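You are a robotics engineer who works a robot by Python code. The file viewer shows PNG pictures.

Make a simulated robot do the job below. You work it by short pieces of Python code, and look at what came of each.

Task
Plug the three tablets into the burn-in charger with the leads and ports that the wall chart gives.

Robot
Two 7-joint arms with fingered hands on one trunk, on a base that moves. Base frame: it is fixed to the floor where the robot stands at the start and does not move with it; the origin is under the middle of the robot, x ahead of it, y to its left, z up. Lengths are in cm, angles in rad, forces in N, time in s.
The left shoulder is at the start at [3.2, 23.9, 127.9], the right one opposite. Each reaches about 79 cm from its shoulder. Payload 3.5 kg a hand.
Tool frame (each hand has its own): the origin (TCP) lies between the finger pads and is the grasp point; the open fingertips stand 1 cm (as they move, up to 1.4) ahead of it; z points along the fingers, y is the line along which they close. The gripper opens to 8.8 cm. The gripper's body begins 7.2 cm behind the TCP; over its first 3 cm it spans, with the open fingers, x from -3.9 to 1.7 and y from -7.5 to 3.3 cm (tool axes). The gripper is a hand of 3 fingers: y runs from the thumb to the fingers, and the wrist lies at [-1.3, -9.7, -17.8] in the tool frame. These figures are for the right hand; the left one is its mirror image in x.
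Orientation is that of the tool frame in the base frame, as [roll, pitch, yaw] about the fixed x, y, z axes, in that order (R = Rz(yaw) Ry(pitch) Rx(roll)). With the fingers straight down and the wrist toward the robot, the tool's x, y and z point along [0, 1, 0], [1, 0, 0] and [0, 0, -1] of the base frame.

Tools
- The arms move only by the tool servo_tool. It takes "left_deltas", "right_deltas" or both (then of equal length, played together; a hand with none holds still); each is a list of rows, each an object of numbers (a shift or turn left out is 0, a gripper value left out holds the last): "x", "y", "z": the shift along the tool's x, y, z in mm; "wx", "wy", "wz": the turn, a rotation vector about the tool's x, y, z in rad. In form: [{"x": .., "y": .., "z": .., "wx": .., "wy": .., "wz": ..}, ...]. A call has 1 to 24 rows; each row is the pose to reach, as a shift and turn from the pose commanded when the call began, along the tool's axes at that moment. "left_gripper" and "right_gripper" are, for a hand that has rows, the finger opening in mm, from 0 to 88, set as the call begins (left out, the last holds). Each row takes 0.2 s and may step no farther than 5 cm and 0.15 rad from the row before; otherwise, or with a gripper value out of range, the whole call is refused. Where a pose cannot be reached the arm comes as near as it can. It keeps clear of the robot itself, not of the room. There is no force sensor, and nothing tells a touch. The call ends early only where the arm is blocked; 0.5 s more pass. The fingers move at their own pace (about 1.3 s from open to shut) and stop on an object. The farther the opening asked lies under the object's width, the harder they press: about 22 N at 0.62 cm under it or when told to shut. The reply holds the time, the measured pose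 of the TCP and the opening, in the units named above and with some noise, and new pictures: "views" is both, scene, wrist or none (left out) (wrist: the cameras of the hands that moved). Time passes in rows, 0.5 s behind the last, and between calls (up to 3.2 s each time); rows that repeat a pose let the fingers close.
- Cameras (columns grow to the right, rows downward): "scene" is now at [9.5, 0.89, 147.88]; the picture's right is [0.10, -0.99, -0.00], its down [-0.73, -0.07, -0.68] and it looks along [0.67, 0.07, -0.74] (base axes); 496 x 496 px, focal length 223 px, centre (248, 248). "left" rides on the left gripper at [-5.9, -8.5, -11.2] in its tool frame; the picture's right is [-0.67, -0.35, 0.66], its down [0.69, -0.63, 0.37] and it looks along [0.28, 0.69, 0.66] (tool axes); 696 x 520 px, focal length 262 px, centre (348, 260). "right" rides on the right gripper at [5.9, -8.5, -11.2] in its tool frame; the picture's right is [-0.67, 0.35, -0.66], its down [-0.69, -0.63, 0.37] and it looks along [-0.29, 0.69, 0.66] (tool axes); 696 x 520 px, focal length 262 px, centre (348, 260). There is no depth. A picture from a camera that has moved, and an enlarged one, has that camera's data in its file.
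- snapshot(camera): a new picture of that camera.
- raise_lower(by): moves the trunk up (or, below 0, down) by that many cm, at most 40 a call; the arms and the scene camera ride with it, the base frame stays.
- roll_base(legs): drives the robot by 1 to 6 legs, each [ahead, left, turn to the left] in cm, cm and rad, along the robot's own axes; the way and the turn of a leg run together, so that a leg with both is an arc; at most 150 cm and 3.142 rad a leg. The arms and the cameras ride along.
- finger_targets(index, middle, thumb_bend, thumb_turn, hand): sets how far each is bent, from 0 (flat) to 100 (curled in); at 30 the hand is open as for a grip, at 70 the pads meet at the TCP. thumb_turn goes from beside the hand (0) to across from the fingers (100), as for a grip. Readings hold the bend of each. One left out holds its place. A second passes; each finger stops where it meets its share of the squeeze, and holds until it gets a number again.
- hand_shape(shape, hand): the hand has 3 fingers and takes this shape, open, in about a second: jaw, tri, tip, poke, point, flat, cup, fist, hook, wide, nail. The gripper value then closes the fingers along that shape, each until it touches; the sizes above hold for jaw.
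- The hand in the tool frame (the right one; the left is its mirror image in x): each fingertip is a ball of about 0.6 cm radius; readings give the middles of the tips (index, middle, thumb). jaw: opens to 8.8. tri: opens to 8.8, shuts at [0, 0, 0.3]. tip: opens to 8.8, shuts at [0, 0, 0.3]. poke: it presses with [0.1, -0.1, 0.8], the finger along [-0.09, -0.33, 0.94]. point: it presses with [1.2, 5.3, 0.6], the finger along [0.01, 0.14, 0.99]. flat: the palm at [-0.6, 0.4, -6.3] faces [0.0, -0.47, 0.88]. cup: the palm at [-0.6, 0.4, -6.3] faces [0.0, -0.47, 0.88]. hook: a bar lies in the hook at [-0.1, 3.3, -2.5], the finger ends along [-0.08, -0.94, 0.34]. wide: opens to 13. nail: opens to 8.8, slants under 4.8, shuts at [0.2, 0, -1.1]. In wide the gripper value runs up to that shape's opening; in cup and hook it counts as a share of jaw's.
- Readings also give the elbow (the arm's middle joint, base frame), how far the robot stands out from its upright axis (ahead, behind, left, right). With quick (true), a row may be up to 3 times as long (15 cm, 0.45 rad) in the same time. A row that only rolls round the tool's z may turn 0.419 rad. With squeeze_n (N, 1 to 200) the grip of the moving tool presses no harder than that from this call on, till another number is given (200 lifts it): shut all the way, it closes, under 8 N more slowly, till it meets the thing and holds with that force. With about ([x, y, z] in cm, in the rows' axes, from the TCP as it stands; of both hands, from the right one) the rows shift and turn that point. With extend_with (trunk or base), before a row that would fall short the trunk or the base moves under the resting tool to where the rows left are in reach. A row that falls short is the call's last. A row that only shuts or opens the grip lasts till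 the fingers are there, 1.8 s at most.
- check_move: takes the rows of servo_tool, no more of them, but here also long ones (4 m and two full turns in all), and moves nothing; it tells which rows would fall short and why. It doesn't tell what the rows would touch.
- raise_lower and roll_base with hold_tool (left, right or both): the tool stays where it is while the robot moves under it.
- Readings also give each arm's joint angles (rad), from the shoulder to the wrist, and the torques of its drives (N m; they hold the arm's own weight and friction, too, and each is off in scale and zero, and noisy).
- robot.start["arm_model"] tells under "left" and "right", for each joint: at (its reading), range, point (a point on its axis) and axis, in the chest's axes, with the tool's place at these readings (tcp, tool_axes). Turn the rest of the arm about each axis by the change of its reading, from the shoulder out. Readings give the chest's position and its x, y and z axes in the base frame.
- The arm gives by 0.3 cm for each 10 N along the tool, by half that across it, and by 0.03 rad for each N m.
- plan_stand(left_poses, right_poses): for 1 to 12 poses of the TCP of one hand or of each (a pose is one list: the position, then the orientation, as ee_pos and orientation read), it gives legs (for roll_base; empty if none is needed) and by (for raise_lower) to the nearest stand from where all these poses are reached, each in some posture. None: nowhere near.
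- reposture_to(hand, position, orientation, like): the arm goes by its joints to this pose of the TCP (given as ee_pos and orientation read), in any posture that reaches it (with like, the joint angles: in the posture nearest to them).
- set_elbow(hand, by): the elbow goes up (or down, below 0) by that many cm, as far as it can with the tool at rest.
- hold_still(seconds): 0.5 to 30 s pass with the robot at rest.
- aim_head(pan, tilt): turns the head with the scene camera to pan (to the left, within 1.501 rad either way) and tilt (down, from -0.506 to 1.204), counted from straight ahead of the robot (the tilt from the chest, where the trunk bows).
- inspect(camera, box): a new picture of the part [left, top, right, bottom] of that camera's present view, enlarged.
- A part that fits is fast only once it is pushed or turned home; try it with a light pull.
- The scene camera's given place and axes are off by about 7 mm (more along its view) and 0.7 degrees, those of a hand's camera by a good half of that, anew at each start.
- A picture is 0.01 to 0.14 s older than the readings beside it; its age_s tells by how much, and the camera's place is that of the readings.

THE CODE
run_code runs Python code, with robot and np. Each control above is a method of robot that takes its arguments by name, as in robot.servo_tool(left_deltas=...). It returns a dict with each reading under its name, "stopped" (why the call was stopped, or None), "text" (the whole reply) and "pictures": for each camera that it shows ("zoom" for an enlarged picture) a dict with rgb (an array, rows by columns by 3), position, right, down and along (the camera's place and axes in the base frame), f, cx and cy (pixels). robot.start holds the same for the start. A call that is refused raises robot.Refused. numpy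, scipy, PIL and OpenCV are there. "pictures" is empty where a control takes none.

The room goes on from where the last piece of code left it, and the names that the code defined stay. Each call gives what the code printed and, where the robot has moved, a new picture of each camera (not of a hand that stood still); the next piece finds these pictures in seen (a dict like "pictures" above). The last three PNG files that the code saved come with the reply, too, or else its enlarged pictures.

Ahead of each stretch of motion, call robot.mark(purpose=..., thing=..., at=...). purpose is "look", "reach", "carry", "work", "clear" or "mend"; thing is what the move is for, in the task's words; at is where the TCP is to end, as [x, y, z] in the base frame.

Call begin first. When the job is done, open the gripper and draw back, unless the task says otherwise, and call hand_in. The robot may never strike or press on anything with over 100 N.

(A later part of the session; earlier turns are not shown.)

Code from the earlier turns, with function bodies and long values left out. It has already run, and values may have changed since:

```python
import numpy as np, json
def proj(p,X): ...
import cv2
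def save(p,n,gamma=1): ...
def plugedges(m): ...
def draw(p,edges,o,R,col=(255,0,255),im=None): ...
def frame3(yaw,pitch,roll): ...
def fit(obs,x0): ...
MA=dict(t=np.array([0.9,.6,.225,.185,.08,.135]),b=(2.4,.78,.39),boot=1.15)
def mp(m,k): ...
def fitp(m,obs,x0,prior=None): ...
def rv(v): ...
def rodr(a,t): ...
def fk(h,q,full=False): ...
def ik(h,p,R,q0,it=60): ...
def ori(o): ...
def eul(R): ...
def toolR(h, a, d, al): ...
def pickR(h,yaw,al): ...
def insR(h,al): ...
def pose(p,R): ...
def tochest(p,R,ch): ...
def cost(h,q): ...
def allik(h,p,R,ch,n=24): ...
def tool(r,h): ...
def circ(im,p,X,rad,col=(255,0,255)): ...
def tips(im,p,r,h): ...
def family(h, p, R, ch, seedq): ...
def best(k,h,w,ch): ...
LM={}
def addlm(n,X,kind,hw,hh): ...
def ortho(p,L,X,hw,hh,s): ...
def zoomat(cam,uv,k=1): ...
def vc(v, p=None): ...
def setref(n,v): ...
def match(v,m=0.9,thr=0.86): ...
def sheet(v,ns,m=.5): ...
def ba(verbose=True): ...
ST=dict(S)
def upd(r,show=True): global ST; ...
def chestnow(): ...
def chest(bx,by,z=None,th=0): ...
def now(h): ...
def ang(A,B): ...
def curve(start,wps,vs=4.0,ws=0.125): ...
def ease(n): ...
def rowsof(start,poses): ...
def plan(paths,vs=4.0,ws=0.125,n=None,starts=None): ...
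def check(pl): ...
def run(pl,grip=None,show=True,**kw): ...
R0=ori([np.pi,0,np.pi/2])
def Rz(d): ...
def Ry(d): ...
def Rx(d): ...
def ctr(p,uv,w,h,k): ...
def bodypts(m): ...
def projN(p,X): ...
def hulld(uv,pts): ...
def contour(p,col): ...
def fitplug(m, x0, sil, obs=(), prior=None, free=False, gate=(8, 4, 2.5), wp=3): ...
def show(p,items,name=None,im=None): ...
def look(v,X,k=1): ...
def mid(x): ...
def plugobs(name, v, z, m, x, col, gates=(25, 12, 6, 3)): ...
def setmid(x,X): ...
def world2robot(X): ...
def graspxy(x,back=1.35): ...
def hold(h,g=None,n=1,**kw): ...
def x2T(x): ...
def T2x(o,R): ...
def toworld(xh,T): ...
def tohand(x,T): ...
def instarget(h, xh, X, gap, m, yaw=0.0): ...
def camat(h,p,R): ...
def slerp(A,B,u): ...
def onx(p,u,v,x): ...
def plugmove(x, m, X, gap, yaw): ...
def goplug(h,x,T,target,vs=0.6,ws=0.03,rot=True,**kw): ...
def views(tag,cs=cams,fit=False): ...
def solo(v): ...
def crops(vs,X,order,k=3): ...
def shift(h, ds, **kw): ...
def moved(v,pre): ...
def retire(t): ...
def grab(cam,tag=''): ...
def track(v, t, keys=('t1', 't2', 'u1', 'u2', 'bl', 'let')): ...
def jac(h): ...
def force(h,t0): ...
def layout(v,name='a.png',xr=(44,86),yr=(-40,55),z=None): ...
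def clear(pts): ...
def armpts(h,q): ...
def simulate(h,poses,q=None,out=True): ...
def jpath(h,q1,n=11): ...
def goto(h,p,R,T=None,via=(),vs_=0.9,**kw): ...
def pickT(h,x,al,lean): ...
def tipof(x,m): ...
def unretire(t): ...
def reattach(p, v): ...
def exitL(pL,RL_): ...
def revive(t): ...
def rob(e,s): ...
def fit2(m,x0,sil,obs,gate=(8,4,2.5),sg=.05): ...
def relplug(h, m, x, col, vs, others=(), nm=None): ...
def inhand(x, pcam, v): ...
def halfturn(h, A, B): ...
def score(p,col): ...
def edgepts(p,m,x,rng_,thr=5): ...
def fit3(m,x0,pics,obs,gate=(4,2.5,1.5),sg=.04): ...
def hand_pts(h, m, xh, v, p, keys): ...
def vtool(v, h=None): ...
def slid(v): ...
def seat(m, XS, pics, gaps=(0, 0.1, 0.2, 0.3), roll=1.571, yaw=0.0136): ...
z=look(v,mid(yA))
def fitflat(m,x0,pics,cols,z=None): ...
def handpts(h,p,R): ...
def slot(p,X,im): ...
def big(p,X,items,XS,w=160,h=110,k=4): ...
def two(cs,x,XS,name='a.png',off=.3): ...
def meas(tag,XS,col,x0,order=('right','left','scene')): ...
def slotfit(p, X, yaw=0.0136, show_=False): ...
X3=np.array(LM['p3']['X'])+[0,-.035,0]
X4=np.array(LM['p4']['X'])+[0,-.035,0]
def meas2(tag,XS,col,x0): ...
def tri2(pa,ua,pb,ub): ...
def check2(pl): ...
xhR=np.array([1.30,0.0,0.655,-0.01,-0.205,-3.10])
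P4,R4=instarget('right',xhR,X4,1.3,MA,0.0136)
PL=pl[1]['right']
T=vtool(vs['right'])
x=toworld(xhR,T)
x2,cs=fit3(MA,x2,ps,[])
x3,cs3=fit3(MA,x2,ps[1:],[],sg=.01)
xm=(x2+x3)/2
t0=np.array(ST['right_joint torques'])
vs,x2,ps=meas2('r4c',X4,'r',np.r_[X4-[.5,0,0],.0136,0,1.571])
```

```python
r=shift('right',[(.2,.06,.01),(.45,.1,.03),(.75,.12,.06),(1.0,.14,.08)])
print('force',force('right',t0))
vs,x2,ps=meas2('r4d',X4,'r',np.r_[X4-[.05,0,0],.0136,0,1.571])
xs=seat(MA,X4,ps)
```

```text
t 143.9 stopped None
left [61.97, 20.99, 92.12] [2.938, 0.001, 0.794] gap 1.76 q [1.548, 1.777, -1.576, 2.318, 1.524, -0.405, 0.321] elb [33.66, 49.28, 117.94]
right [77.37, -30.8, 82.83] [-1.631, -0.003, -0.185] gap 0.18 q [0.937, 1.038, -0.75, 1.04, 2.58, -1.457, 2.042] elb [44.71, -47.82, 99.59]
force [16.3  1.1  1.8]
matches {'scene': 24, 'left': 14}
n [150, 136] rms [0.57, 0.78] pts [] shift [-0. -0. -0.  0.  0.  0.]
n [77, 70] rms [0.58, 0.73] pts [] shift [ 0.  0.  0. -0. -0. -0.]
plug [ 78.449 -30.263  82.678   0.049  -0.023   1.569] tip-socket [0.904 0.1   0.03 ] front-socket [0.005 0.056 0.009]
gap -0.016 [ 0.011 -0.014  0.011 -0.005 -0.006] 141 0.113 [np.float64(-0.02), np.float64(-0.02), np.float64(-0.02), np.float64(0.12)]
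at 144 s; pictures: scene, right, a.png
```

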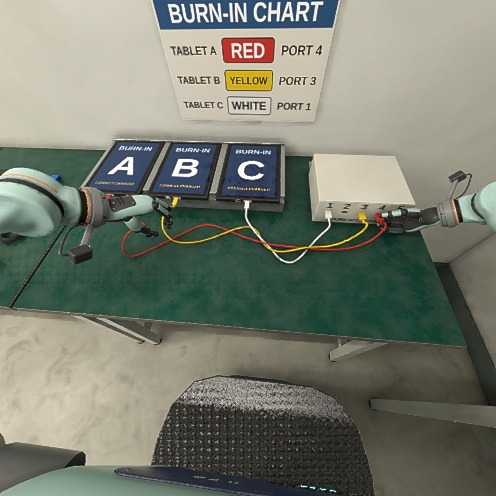

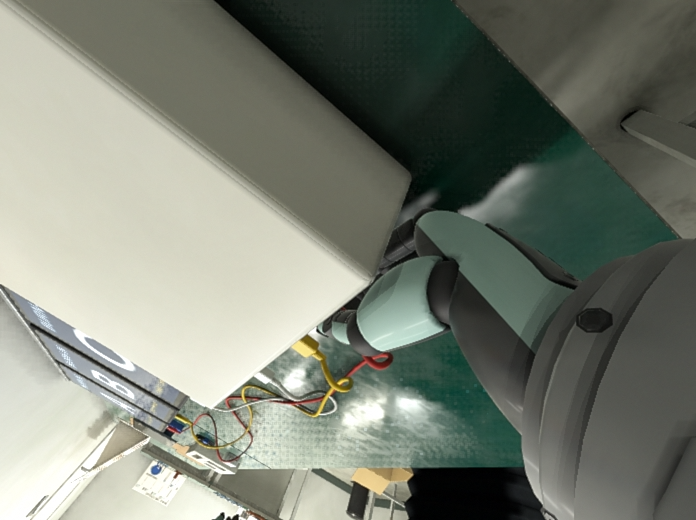

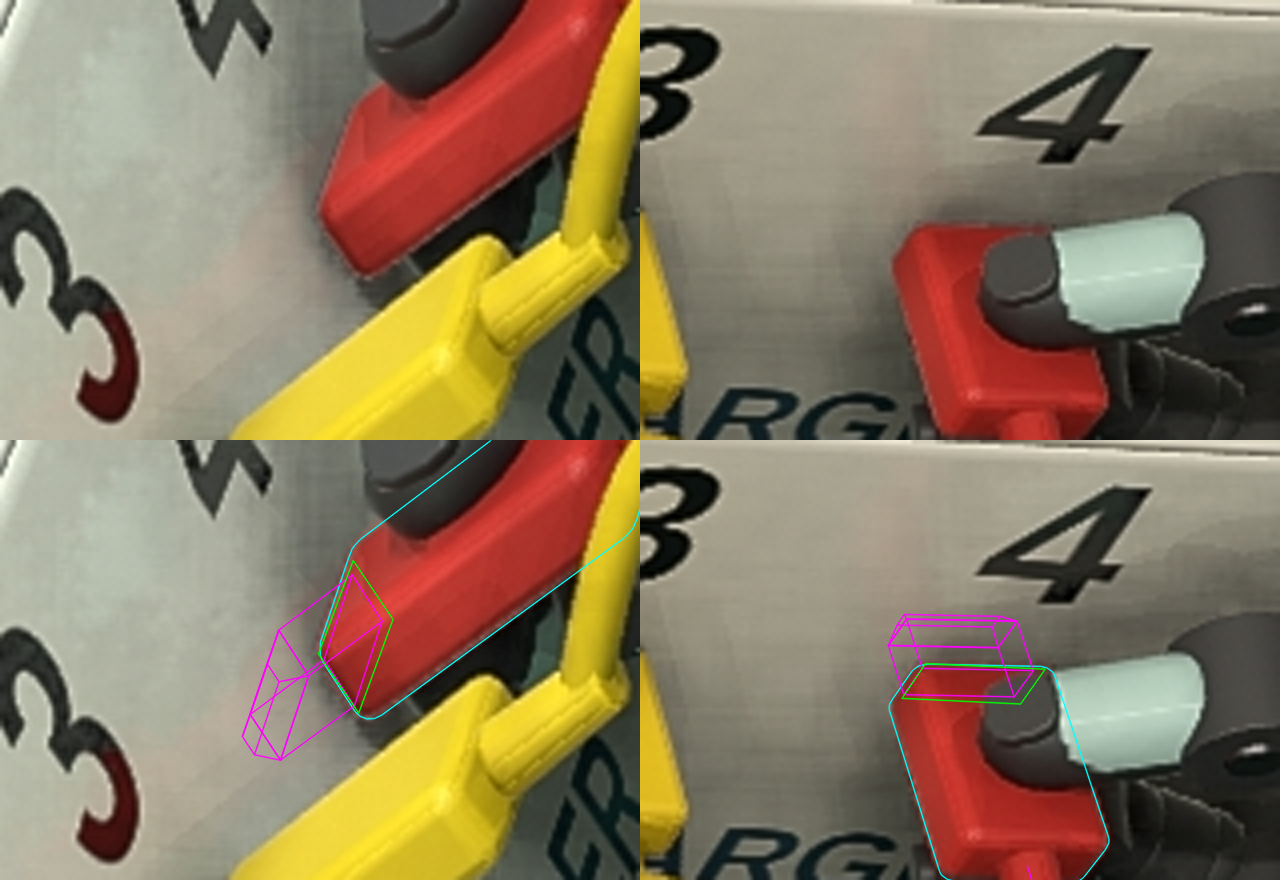

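```python
robot.mark(purpose='work',thing='red lead, light pull on plug in port 4',at=[float(a) for a in P4+[2.1,0,0]])
r=shift('right',[(-.3,-.02,-.04),(-.6,-.04,-.09),(-.86,-.06,-.13)])
print('force',force('right',t0))
vs,x2,ps=meas2('r4e',X4,'r',np.r_[X4-[.02,0,0],.0136,0,1.571])
xs=seat(MA,X4,ps)
p=vc(vs['scene'],look(vs['scene'],[73,-31,82]));q=vc(vs['left'],look(vs['left'],[73,-31,82]))
save(np.hstack([np.pad(p['rgb'],((0,24),(0,0),(0,0))),q['rgb']]),'b.png')
```

```text
t 144.8 stopped None
left [62.18, 21.01, 91.82] [2.938, 0.003, 0.793] gap 1.76 q [1.548, 1.78, -1.574, 2.321, 1.522, -0.403, 0.323] elb [33.7, 49.36, 117.87]
right [77.15, -30.86, 82.78] [-1.629, -0.005, -0.192] gap 0.21 q [0.911, 1.061, -0.742, 1.093, 2.574, -1.424, 2.046] elb [43.96, -48.36, 99.73]
force [-4.6  0.   0.7]
matches {'scene': 24, 'left': 14}
n [153, 125] rms [0.65, 0.81] pts [] shift [-0. -0.  0.  0.  0. -0.]
n [69, 71] rms [0.62, 0.64] pts [] shift [-0. -0. -0.  0.  0.  0.]
plug [ 78.442 -30.271  82.679   0.017   0.007   1.579] tip-socket [0.898 0.064 0.002] front-socket [-0.002  0.048  0.009]
gap -0.009 [-0.013  0.01   0.01  -0.002  0.006] 136 0.106 [np.float64(-0.01), np.float64(-0.01), np.float64(-0.01), np.float64(0.26)]
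at 145 s; pictures: scene, a.png, b.png
```

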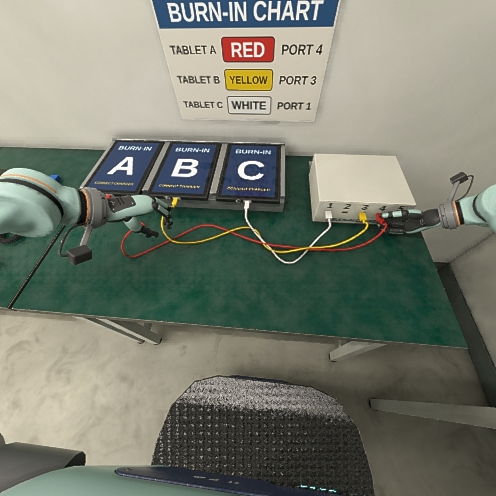

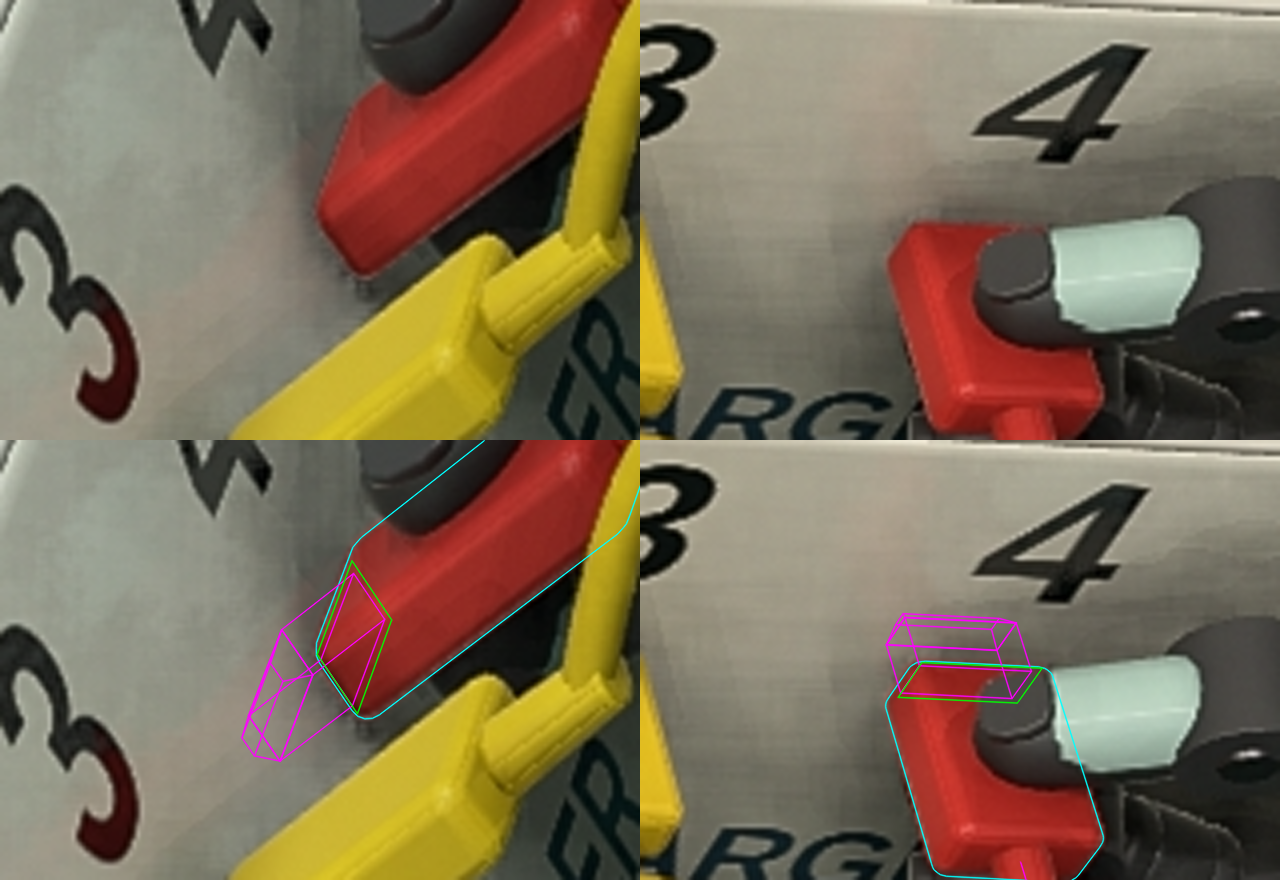

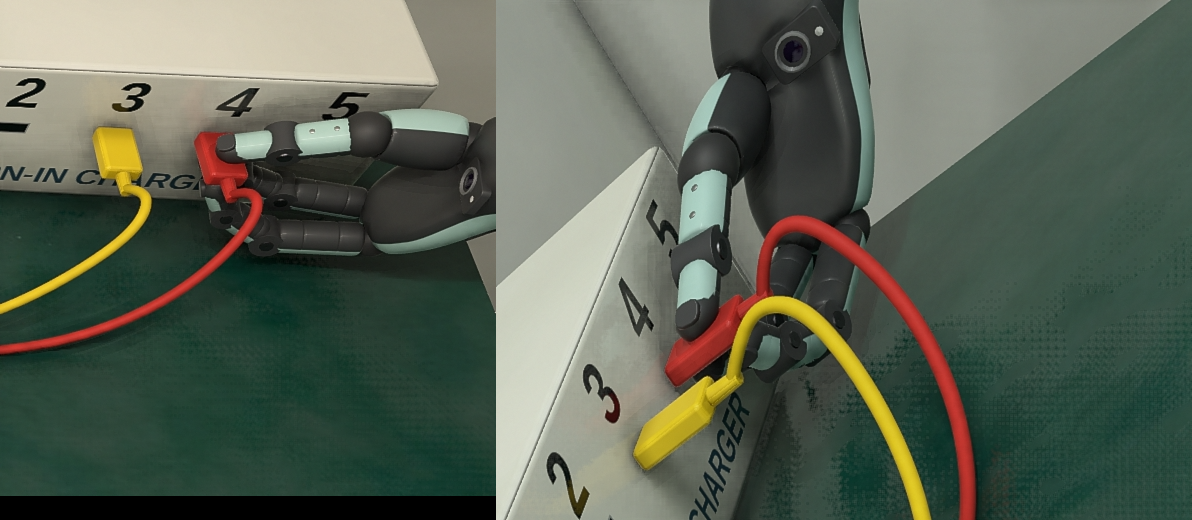

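```python
p0,Rs=now('right');pL,RL=now('left')
wR=[(p0+[-.7,-4,.1],Rs),(p0+[-4,-7.5,4],Rs),([63,-38,94],slerp(Rs,pickR('right',1.4,np.radians(15)),.35))]
wL=[([55,28,96],Rz(-25)@Ry(-3)@R0)]
pl=plan({'right':wR,'left':wL},vs=2.6)
print(len(pl[1]['right']));_=simulate('right',pl[1]['right']);_=simulate('left',pl[1]['left']);r=check2(pl)
for p_,R_ in pl[1]['right']: print(p_.round(1))
```

```text
11
  [ 0.92  1.06 -0.74  1.04  2.6  -1.47  2.03] [ 44. -48. 100.] clear 15.4 err 0.000
  [ 0.91  1.07 -0.73  0.99  2.64 -1.52  2.  ] [ 44. -49. 100.] clear 15.5 err 0.000
  [ 0.89  1.12 -0.71  1.    2.68 -1.57  1.99] [ 43. -50. 100.] clear 16.4 err 0.000
  [ 0.85  1.19 -0.69  1.06  2.72 -1.58  2.01] [ 42. -51. 102.] clear 18.1 err 0.000
  [ 0.81  1.28 -0.66  1.18  2.73 -1.56  2.02] [ 40. -53. 103.] clear 20.2 err 0.000
  [ 0.77  1.36 -0.63  1.31  2.68 -1.52  1.97] [ 38. -54. 105.] clear 22.6 err 0.000
  [ 0.72  1.44 -0.59  1.43  2.64 -1.47  1.92] [ 37. -55. 106.] clear 25.0 err 0.000
  [ 0.67  1.53 -0.55  1.55  2.6  -1.42  1.86] [ 35. -55. 109.] clear 27.2 err 0.000
  [ 0.59  1.63 -0.49  1.67  2.57 -1.35  1.78] [ 33. -56. 111.] clear 29.3 err 0.000
  [ 0.53  1.71 -0.45  1.75  2.56 -1.28  1.71] [ 32. -56. 113.] clear 30.6 err 0.000
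  [ 0.49  1.76 -0.43  1.79  2.57 -1.24  1.66] [ 31. -56. 114.] clear 31.3 err 0.000
  [ 0.49  1.76 -0.43  1.79  2.57 -1.24  1.66] [ 31. -56. 114.] clear 31.3 err 0.000
  [ 1.55  1.79 -1.58  2.32  1.51 -0.42  0.35] [ 34.  49. 118.] clear 29.5 err 0.000
  [ 1.55  1.82 -1.57  2.35  1.5  -0.44  0.4 ] [ 33.  50. 118.] clear 30.1 err 0.000
  [ 1.56  1.86 -1.57  2.38  1.5  -0.48  0.44] [ 31.  50. 119.] clear 30.7 err 0.000
  [ 1.57  1.9  -1.56  2.41  1.51 -0.51  0.48] [ 30.  50. 119.] clear 31.4 err 0.000
  [ 1.58  1.95 -1.56  2.43  1.52 -0.55  0.52] [ 29.  50. 119.] clear 32.0 err 0.000
  [ 1.59  1.99 -1.55  2.45  1.54 -0.59  0.55] [ 28.  50. 120.] clear 32.7 err 0.000
  [ 1.59  2.03 -1.54  2.48  1.57 -0.62  0.57] [ 27.  50. 120.] clear 33.3 err 0.000
  [ 1.53  2.07 -1.46  2.49  1.6  -0.65  0.59] [ 25.  50. 120.] clear 33.9 err 0.002
  [ 0.84  2.19 -0.8   2.49  1.66 -0.48  0.57] [ 25.  47. 125.] clear 34.6 err 0.000
  [ 0.62  2.31 -0.63  2.49  1.7  -0.33  0.52] [ 25.  45. 128.] clear 35.0 err 0.000
  [ 0.52  2.39 -0.58  2.49  1.76 -0.24  0.46] [ 25.  43. 130.] clear 35.2 err 0.000
  [ 0.52  2.39 -0.58  2.49  1.76 -0.24  0.46] [ 25.  43. 130.] clear 35.2 err 0.000
every row is in reach
left fingertips at the last pose, as now bent (base frame): [[56.0, 27.0, 95.9], [56.6, 28.2, 95.9], [53.4, 28.7, 95.7]]
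right fingertips at the last pose, as now bent (base frame): [[63.5, -37.8, 93.5], [62.2, -38.3, 92.8], [62.3, -37.6, 94.4]]
[ 77.1 -32.2  82.8]
[ 76.6 -34.3  82.9]
[ 75.6 -36.5  83.7]
[ 74.3 -37.9  85.5]
[ 72.6 -38.4  87.3]
[ 71.  -38.4  88.7]
[ 69.2 -38.3  90.1]
[ 67.3 -38.3  91.5]
[ 65.3 -38.2  92.8]
[ 63.8 -38.1  93.6]
[ 63. -38.  94.]
at 145 s; pictures: scene
```

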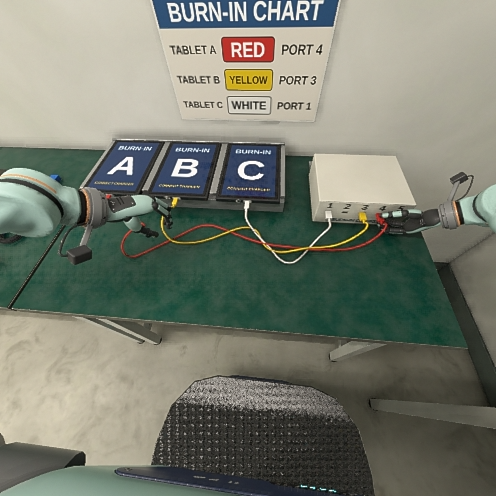

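```python
robot.mark(purpose='clear',thing='red lead, plug in port 4',at=[63,-34,94])
hold('right',20)
p0,Rs=now('right')
wR=[(p0+[-.7,-4,.1],Rs),(p0+[-4,-6.5,4.5],Rs),([63,-34,94],slerp(Rs,pickR('right',1.4,np.radians(15)),.25))]
wL=[([58,30,93],Rz(-25)@Ry(-3)@R0)]
pl=plan({'right':wR,'left':wL},vs=2.4)
res=simulate('left',pl[1]['left'],out=False);print(res[-1][0])
st,pp_=pl
r=run((st,{h:pp_[h][:3] for h in pp_}),show=False) if False else None
r=run(pl,grip={'left':50})
```

```text
t 146.1 stopped None
left [62.1, 20.95, 92.01] [2.938, 0.003, 0.793] gap 1.76 q [1.548, 1.78, -1.574, 2.32, 1.522, -0.403, 0.323] elb [33.7, 49.36, 117.87]
right [76.93, -30.89, 82.76] [-1.626, -0.006, -0.189] gap 1.78 q [0.909, 1.063, -0.742, 1.094, 2.574, -1.426, 2.046] elb [43.89, -48.5, 99.54]
[ 1.553  2.049 -1.575  2.398  1.563 -0.629  0.564]
t 149.5 stopped None
left [57.97, 30.13, 92.96] [3.079, -0.001, 1.134] gap 4.99 q [1.518, 2.054, -1.56, 2.4, 1.543, -0.604, 0.56] elb [25.49, 49.51, 120.27]
right [63.01, -33.75, 94.06] [-1.916, -0.292, 0.123] gap 1.8 q [0.403, 1.587, -0.241, 1.847, 2.484, -1.339, 1.995] elb [31.27, -56.29, 109.77]
at 149 s; pictures: scene, right, left
```

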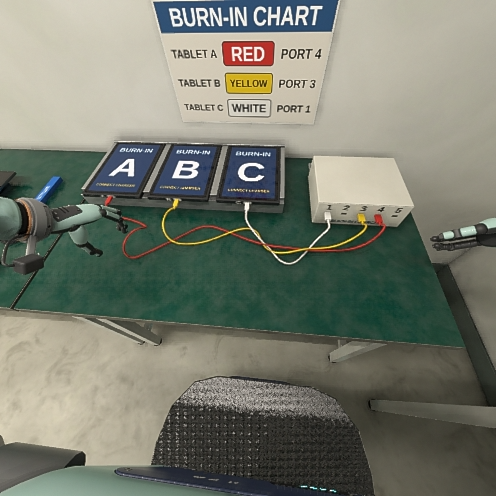

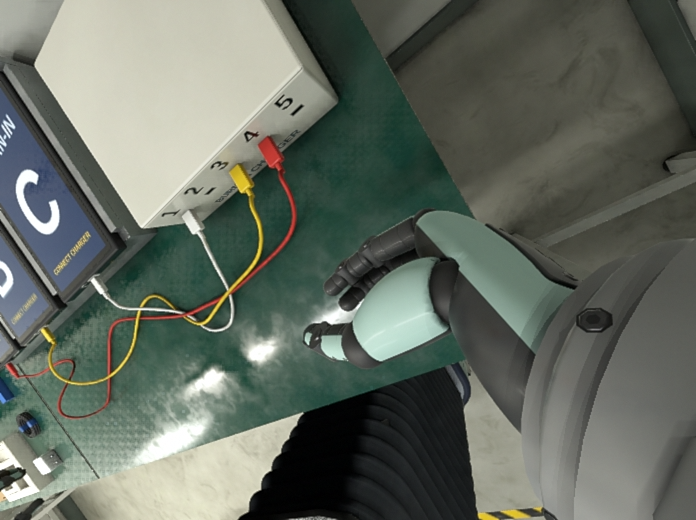

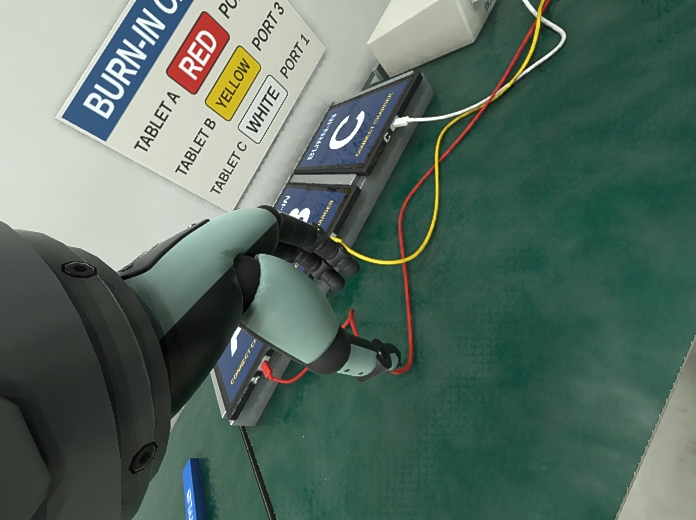

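```python
vs=views('final')
X1=np.array(LM['p1']['X'])+[0,-.035,0]
for nm,XS in (('white/1',X1),('yellow/3',X3),('red/4',X4)):
    ps=[vc(vs[c],look(vs[c],XS+[-1,0,0])) for c in ('right','scene')]
    print(nm,end=' ');seat(MA,XS,ps)
print([n for n in LM if n.endswith('port')],[LM[n]['X'].round(2) for n in LM if n.endswith('port')])
ims=[]
for X in (X1,X3,X4):
    p=vc(vs['right'],look(vs['right'],X+[-1,0,0]));ims.append(ctr(p,proj(p,X+[-1,0,0]),360,300,1))
row2=[];row3=[]
for n in [n for n in LM if n.endswith('port')]:
    X=LM[n]['X']
    p=vc(vs['scene'],look(vs['scene'],X));row2.append(ctr(p,proj(p,X),120,100,3))
    p=vc(vs['right'],look(vs['right'],X));row3.append(ctr(p,proj(p,X),120,100,3))
print([i.shape for i in ims+row2+row3])
def pad(i): return np.pad(i[:300,:360],((0,300-min(300,i.shape[0])),(0,360-min(360,i.shape[1])),(0,0)))
save(np.vstack([np.hstack([pad(i) for i in r_]) for r_ in (ims,row2,row3)]),'a.png')
z=robot.inspect(camera='scene',box=[70,0,430,280])['pictures']['zoom'];save(z['rgb'],'b.png',2)
```

```text
matches {'scene': 25, 'left': 10, 'right': 11}
white/1 gap 0.250 [-0.019  0.011  0.008  0.006 -0.002] 136 0.077 [np.float64(-0.01), np.float64(-0.01), np.float64(0.07), np.float64(0.25)]
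yellow/3 gap 0.008 [-0.016  0.042  0.021  0.001  0.022] 256 0.116 [np.float64(0.01), np.float64(0.01), np.float64(0.09), np.float64(0.19)]
red/4 gap -0.005 [-0.007  0.032  0.014 -0.001 -0.005] 265 0.125 [np.float64(-0.01), np.float64(-0.01), np.float64(-0.01), np.float64(0.2)]
['Cport', 'Aport', 'Bport'] [array([80.2 ,  4.99, 82.64]), array([78.48, 45.93, 82.63]), array([78.79, 25.55, 82.64])]
Traceback (most recent call last):
  File "code149", line 15, in <module>
    print([i.shape for i in ims+row2+row3])
           ^^^^^^^
AttributeError: 'dict' object has no attribute 'shape'
at 149 s; pictures: 2068_zoom.png, 2069_zoom.png, 2070_zoom.png
```

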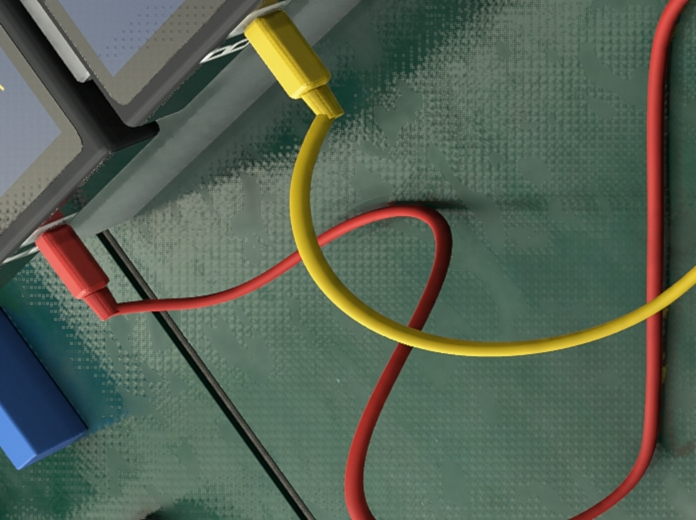

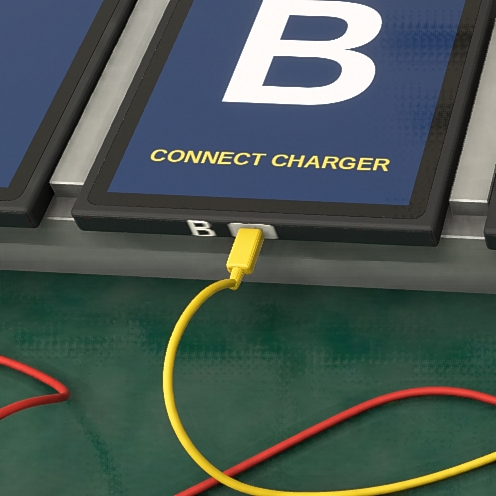

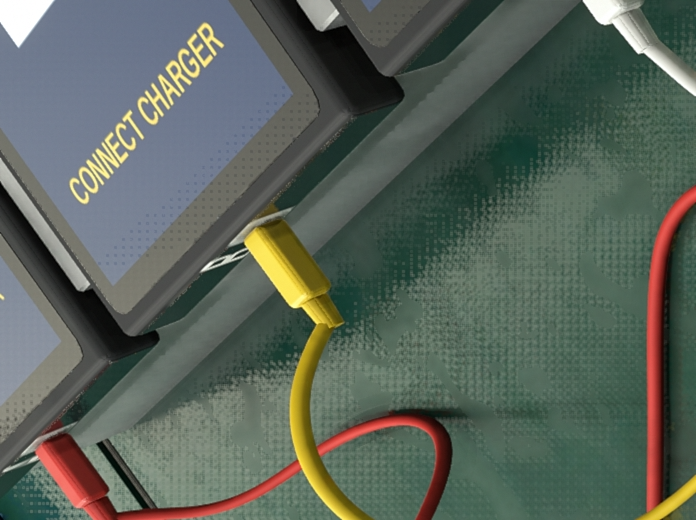

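```python
ps=[vc(vs[c],look(vs[c],X1+[-1,0,0])) for c in ('right','scene')]
x0=np.r_[X1,.0136,0,1.571]
ims=[big(c,X1+[-1,0,0],[(MA,x0)],X1,w=200,h=160,k=3) for c in ps]
save(np.vstack([np.hstack([i[0] for i in ims]),np.hstack([i[1] for i in ims])]),'a.png',1)
rows=[]
for c,n,dx in (('left','Aport',1.25),('right','Aport',1.25),('right','Bport',1.25),('left','Cport',0),('right','Cport',0),('scene','Aport',1.25)):
    X=LM[n]['X']+[dx-1,0,0];p=vc(vs[c],look(vs[c],X));u,v=proj(p,X);w,h=(200,160) if (c,n)in(('left','Aport'),('left','Cport'),('right','Cport')) else (130,104)
    l,t=max(int(u-w/2),0),max(int(v-h/2),0);rows.append(cv2.resize(np.ascontiguousarray(p['rgb'][t:t+h,l:l+w]),(450,360),interpolation=cv2.INTER_CUBIC))
save(np.vstack([np.hstack(rows[:3]),np.hstack(rows[3:])]),'b.png')
z=robot.inspect(camera='scene',box=[70,0,430,280])['pictures']['zoom'];save(z['rgb'],'c.png',2)
```

```text
at 149 s; pictures: a.png, b.png, c.png
```

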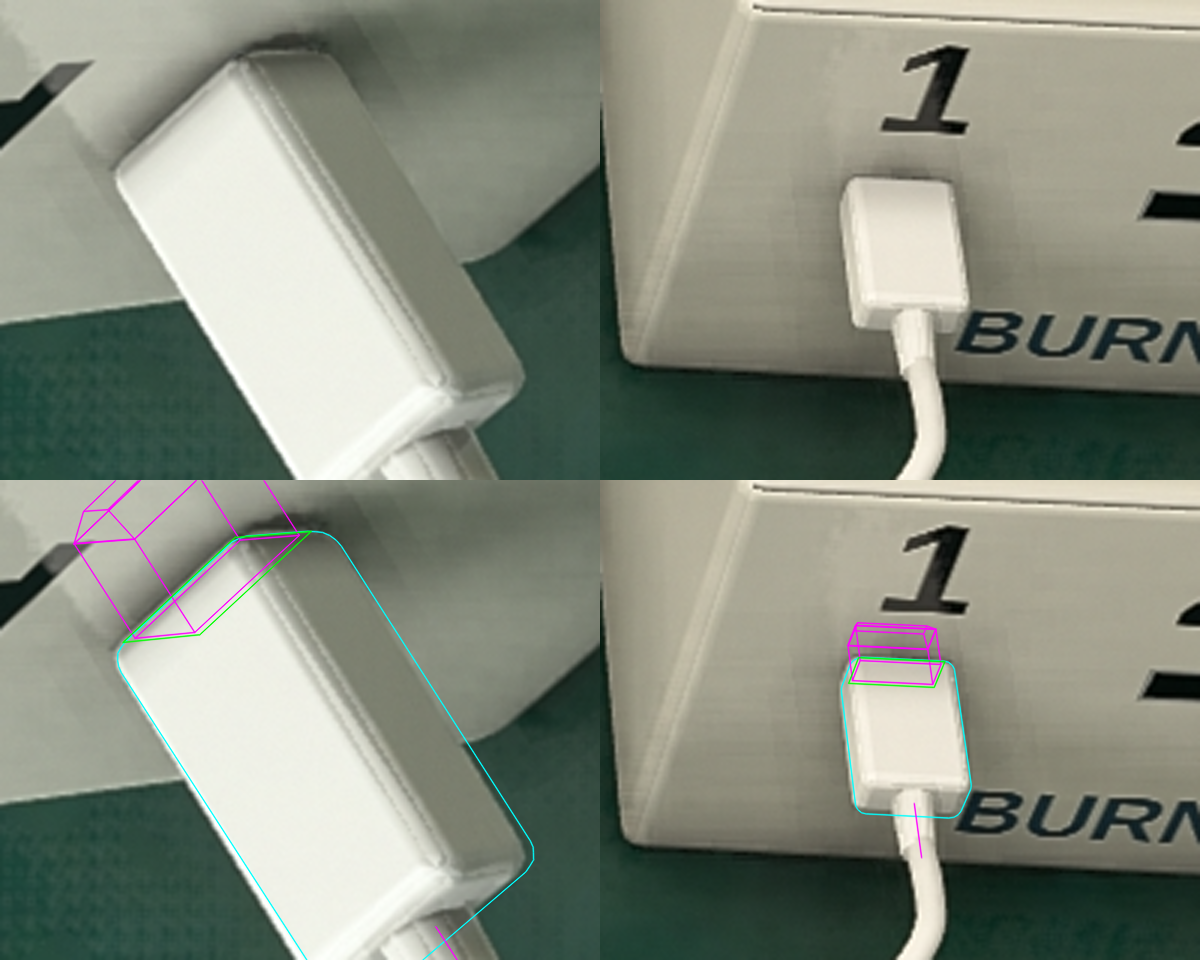

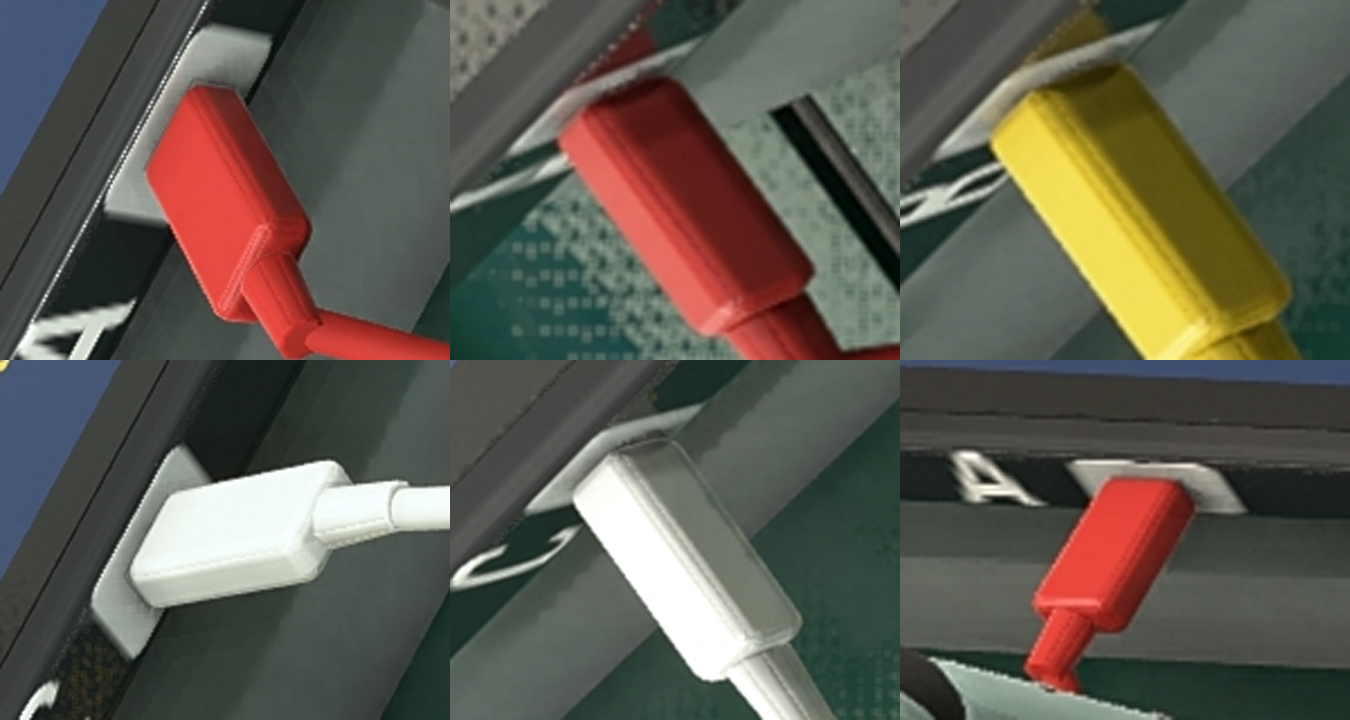

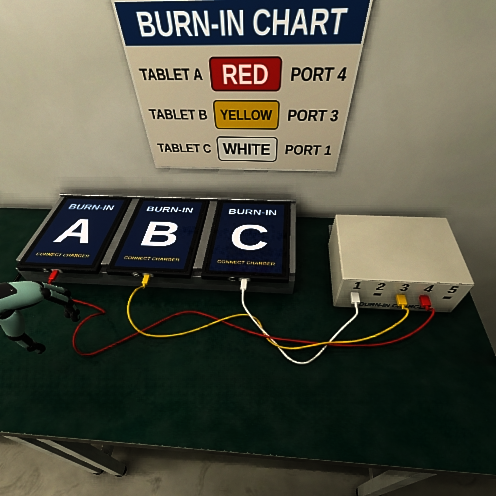

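Request:
hand_in()

```text
Handed in.
```

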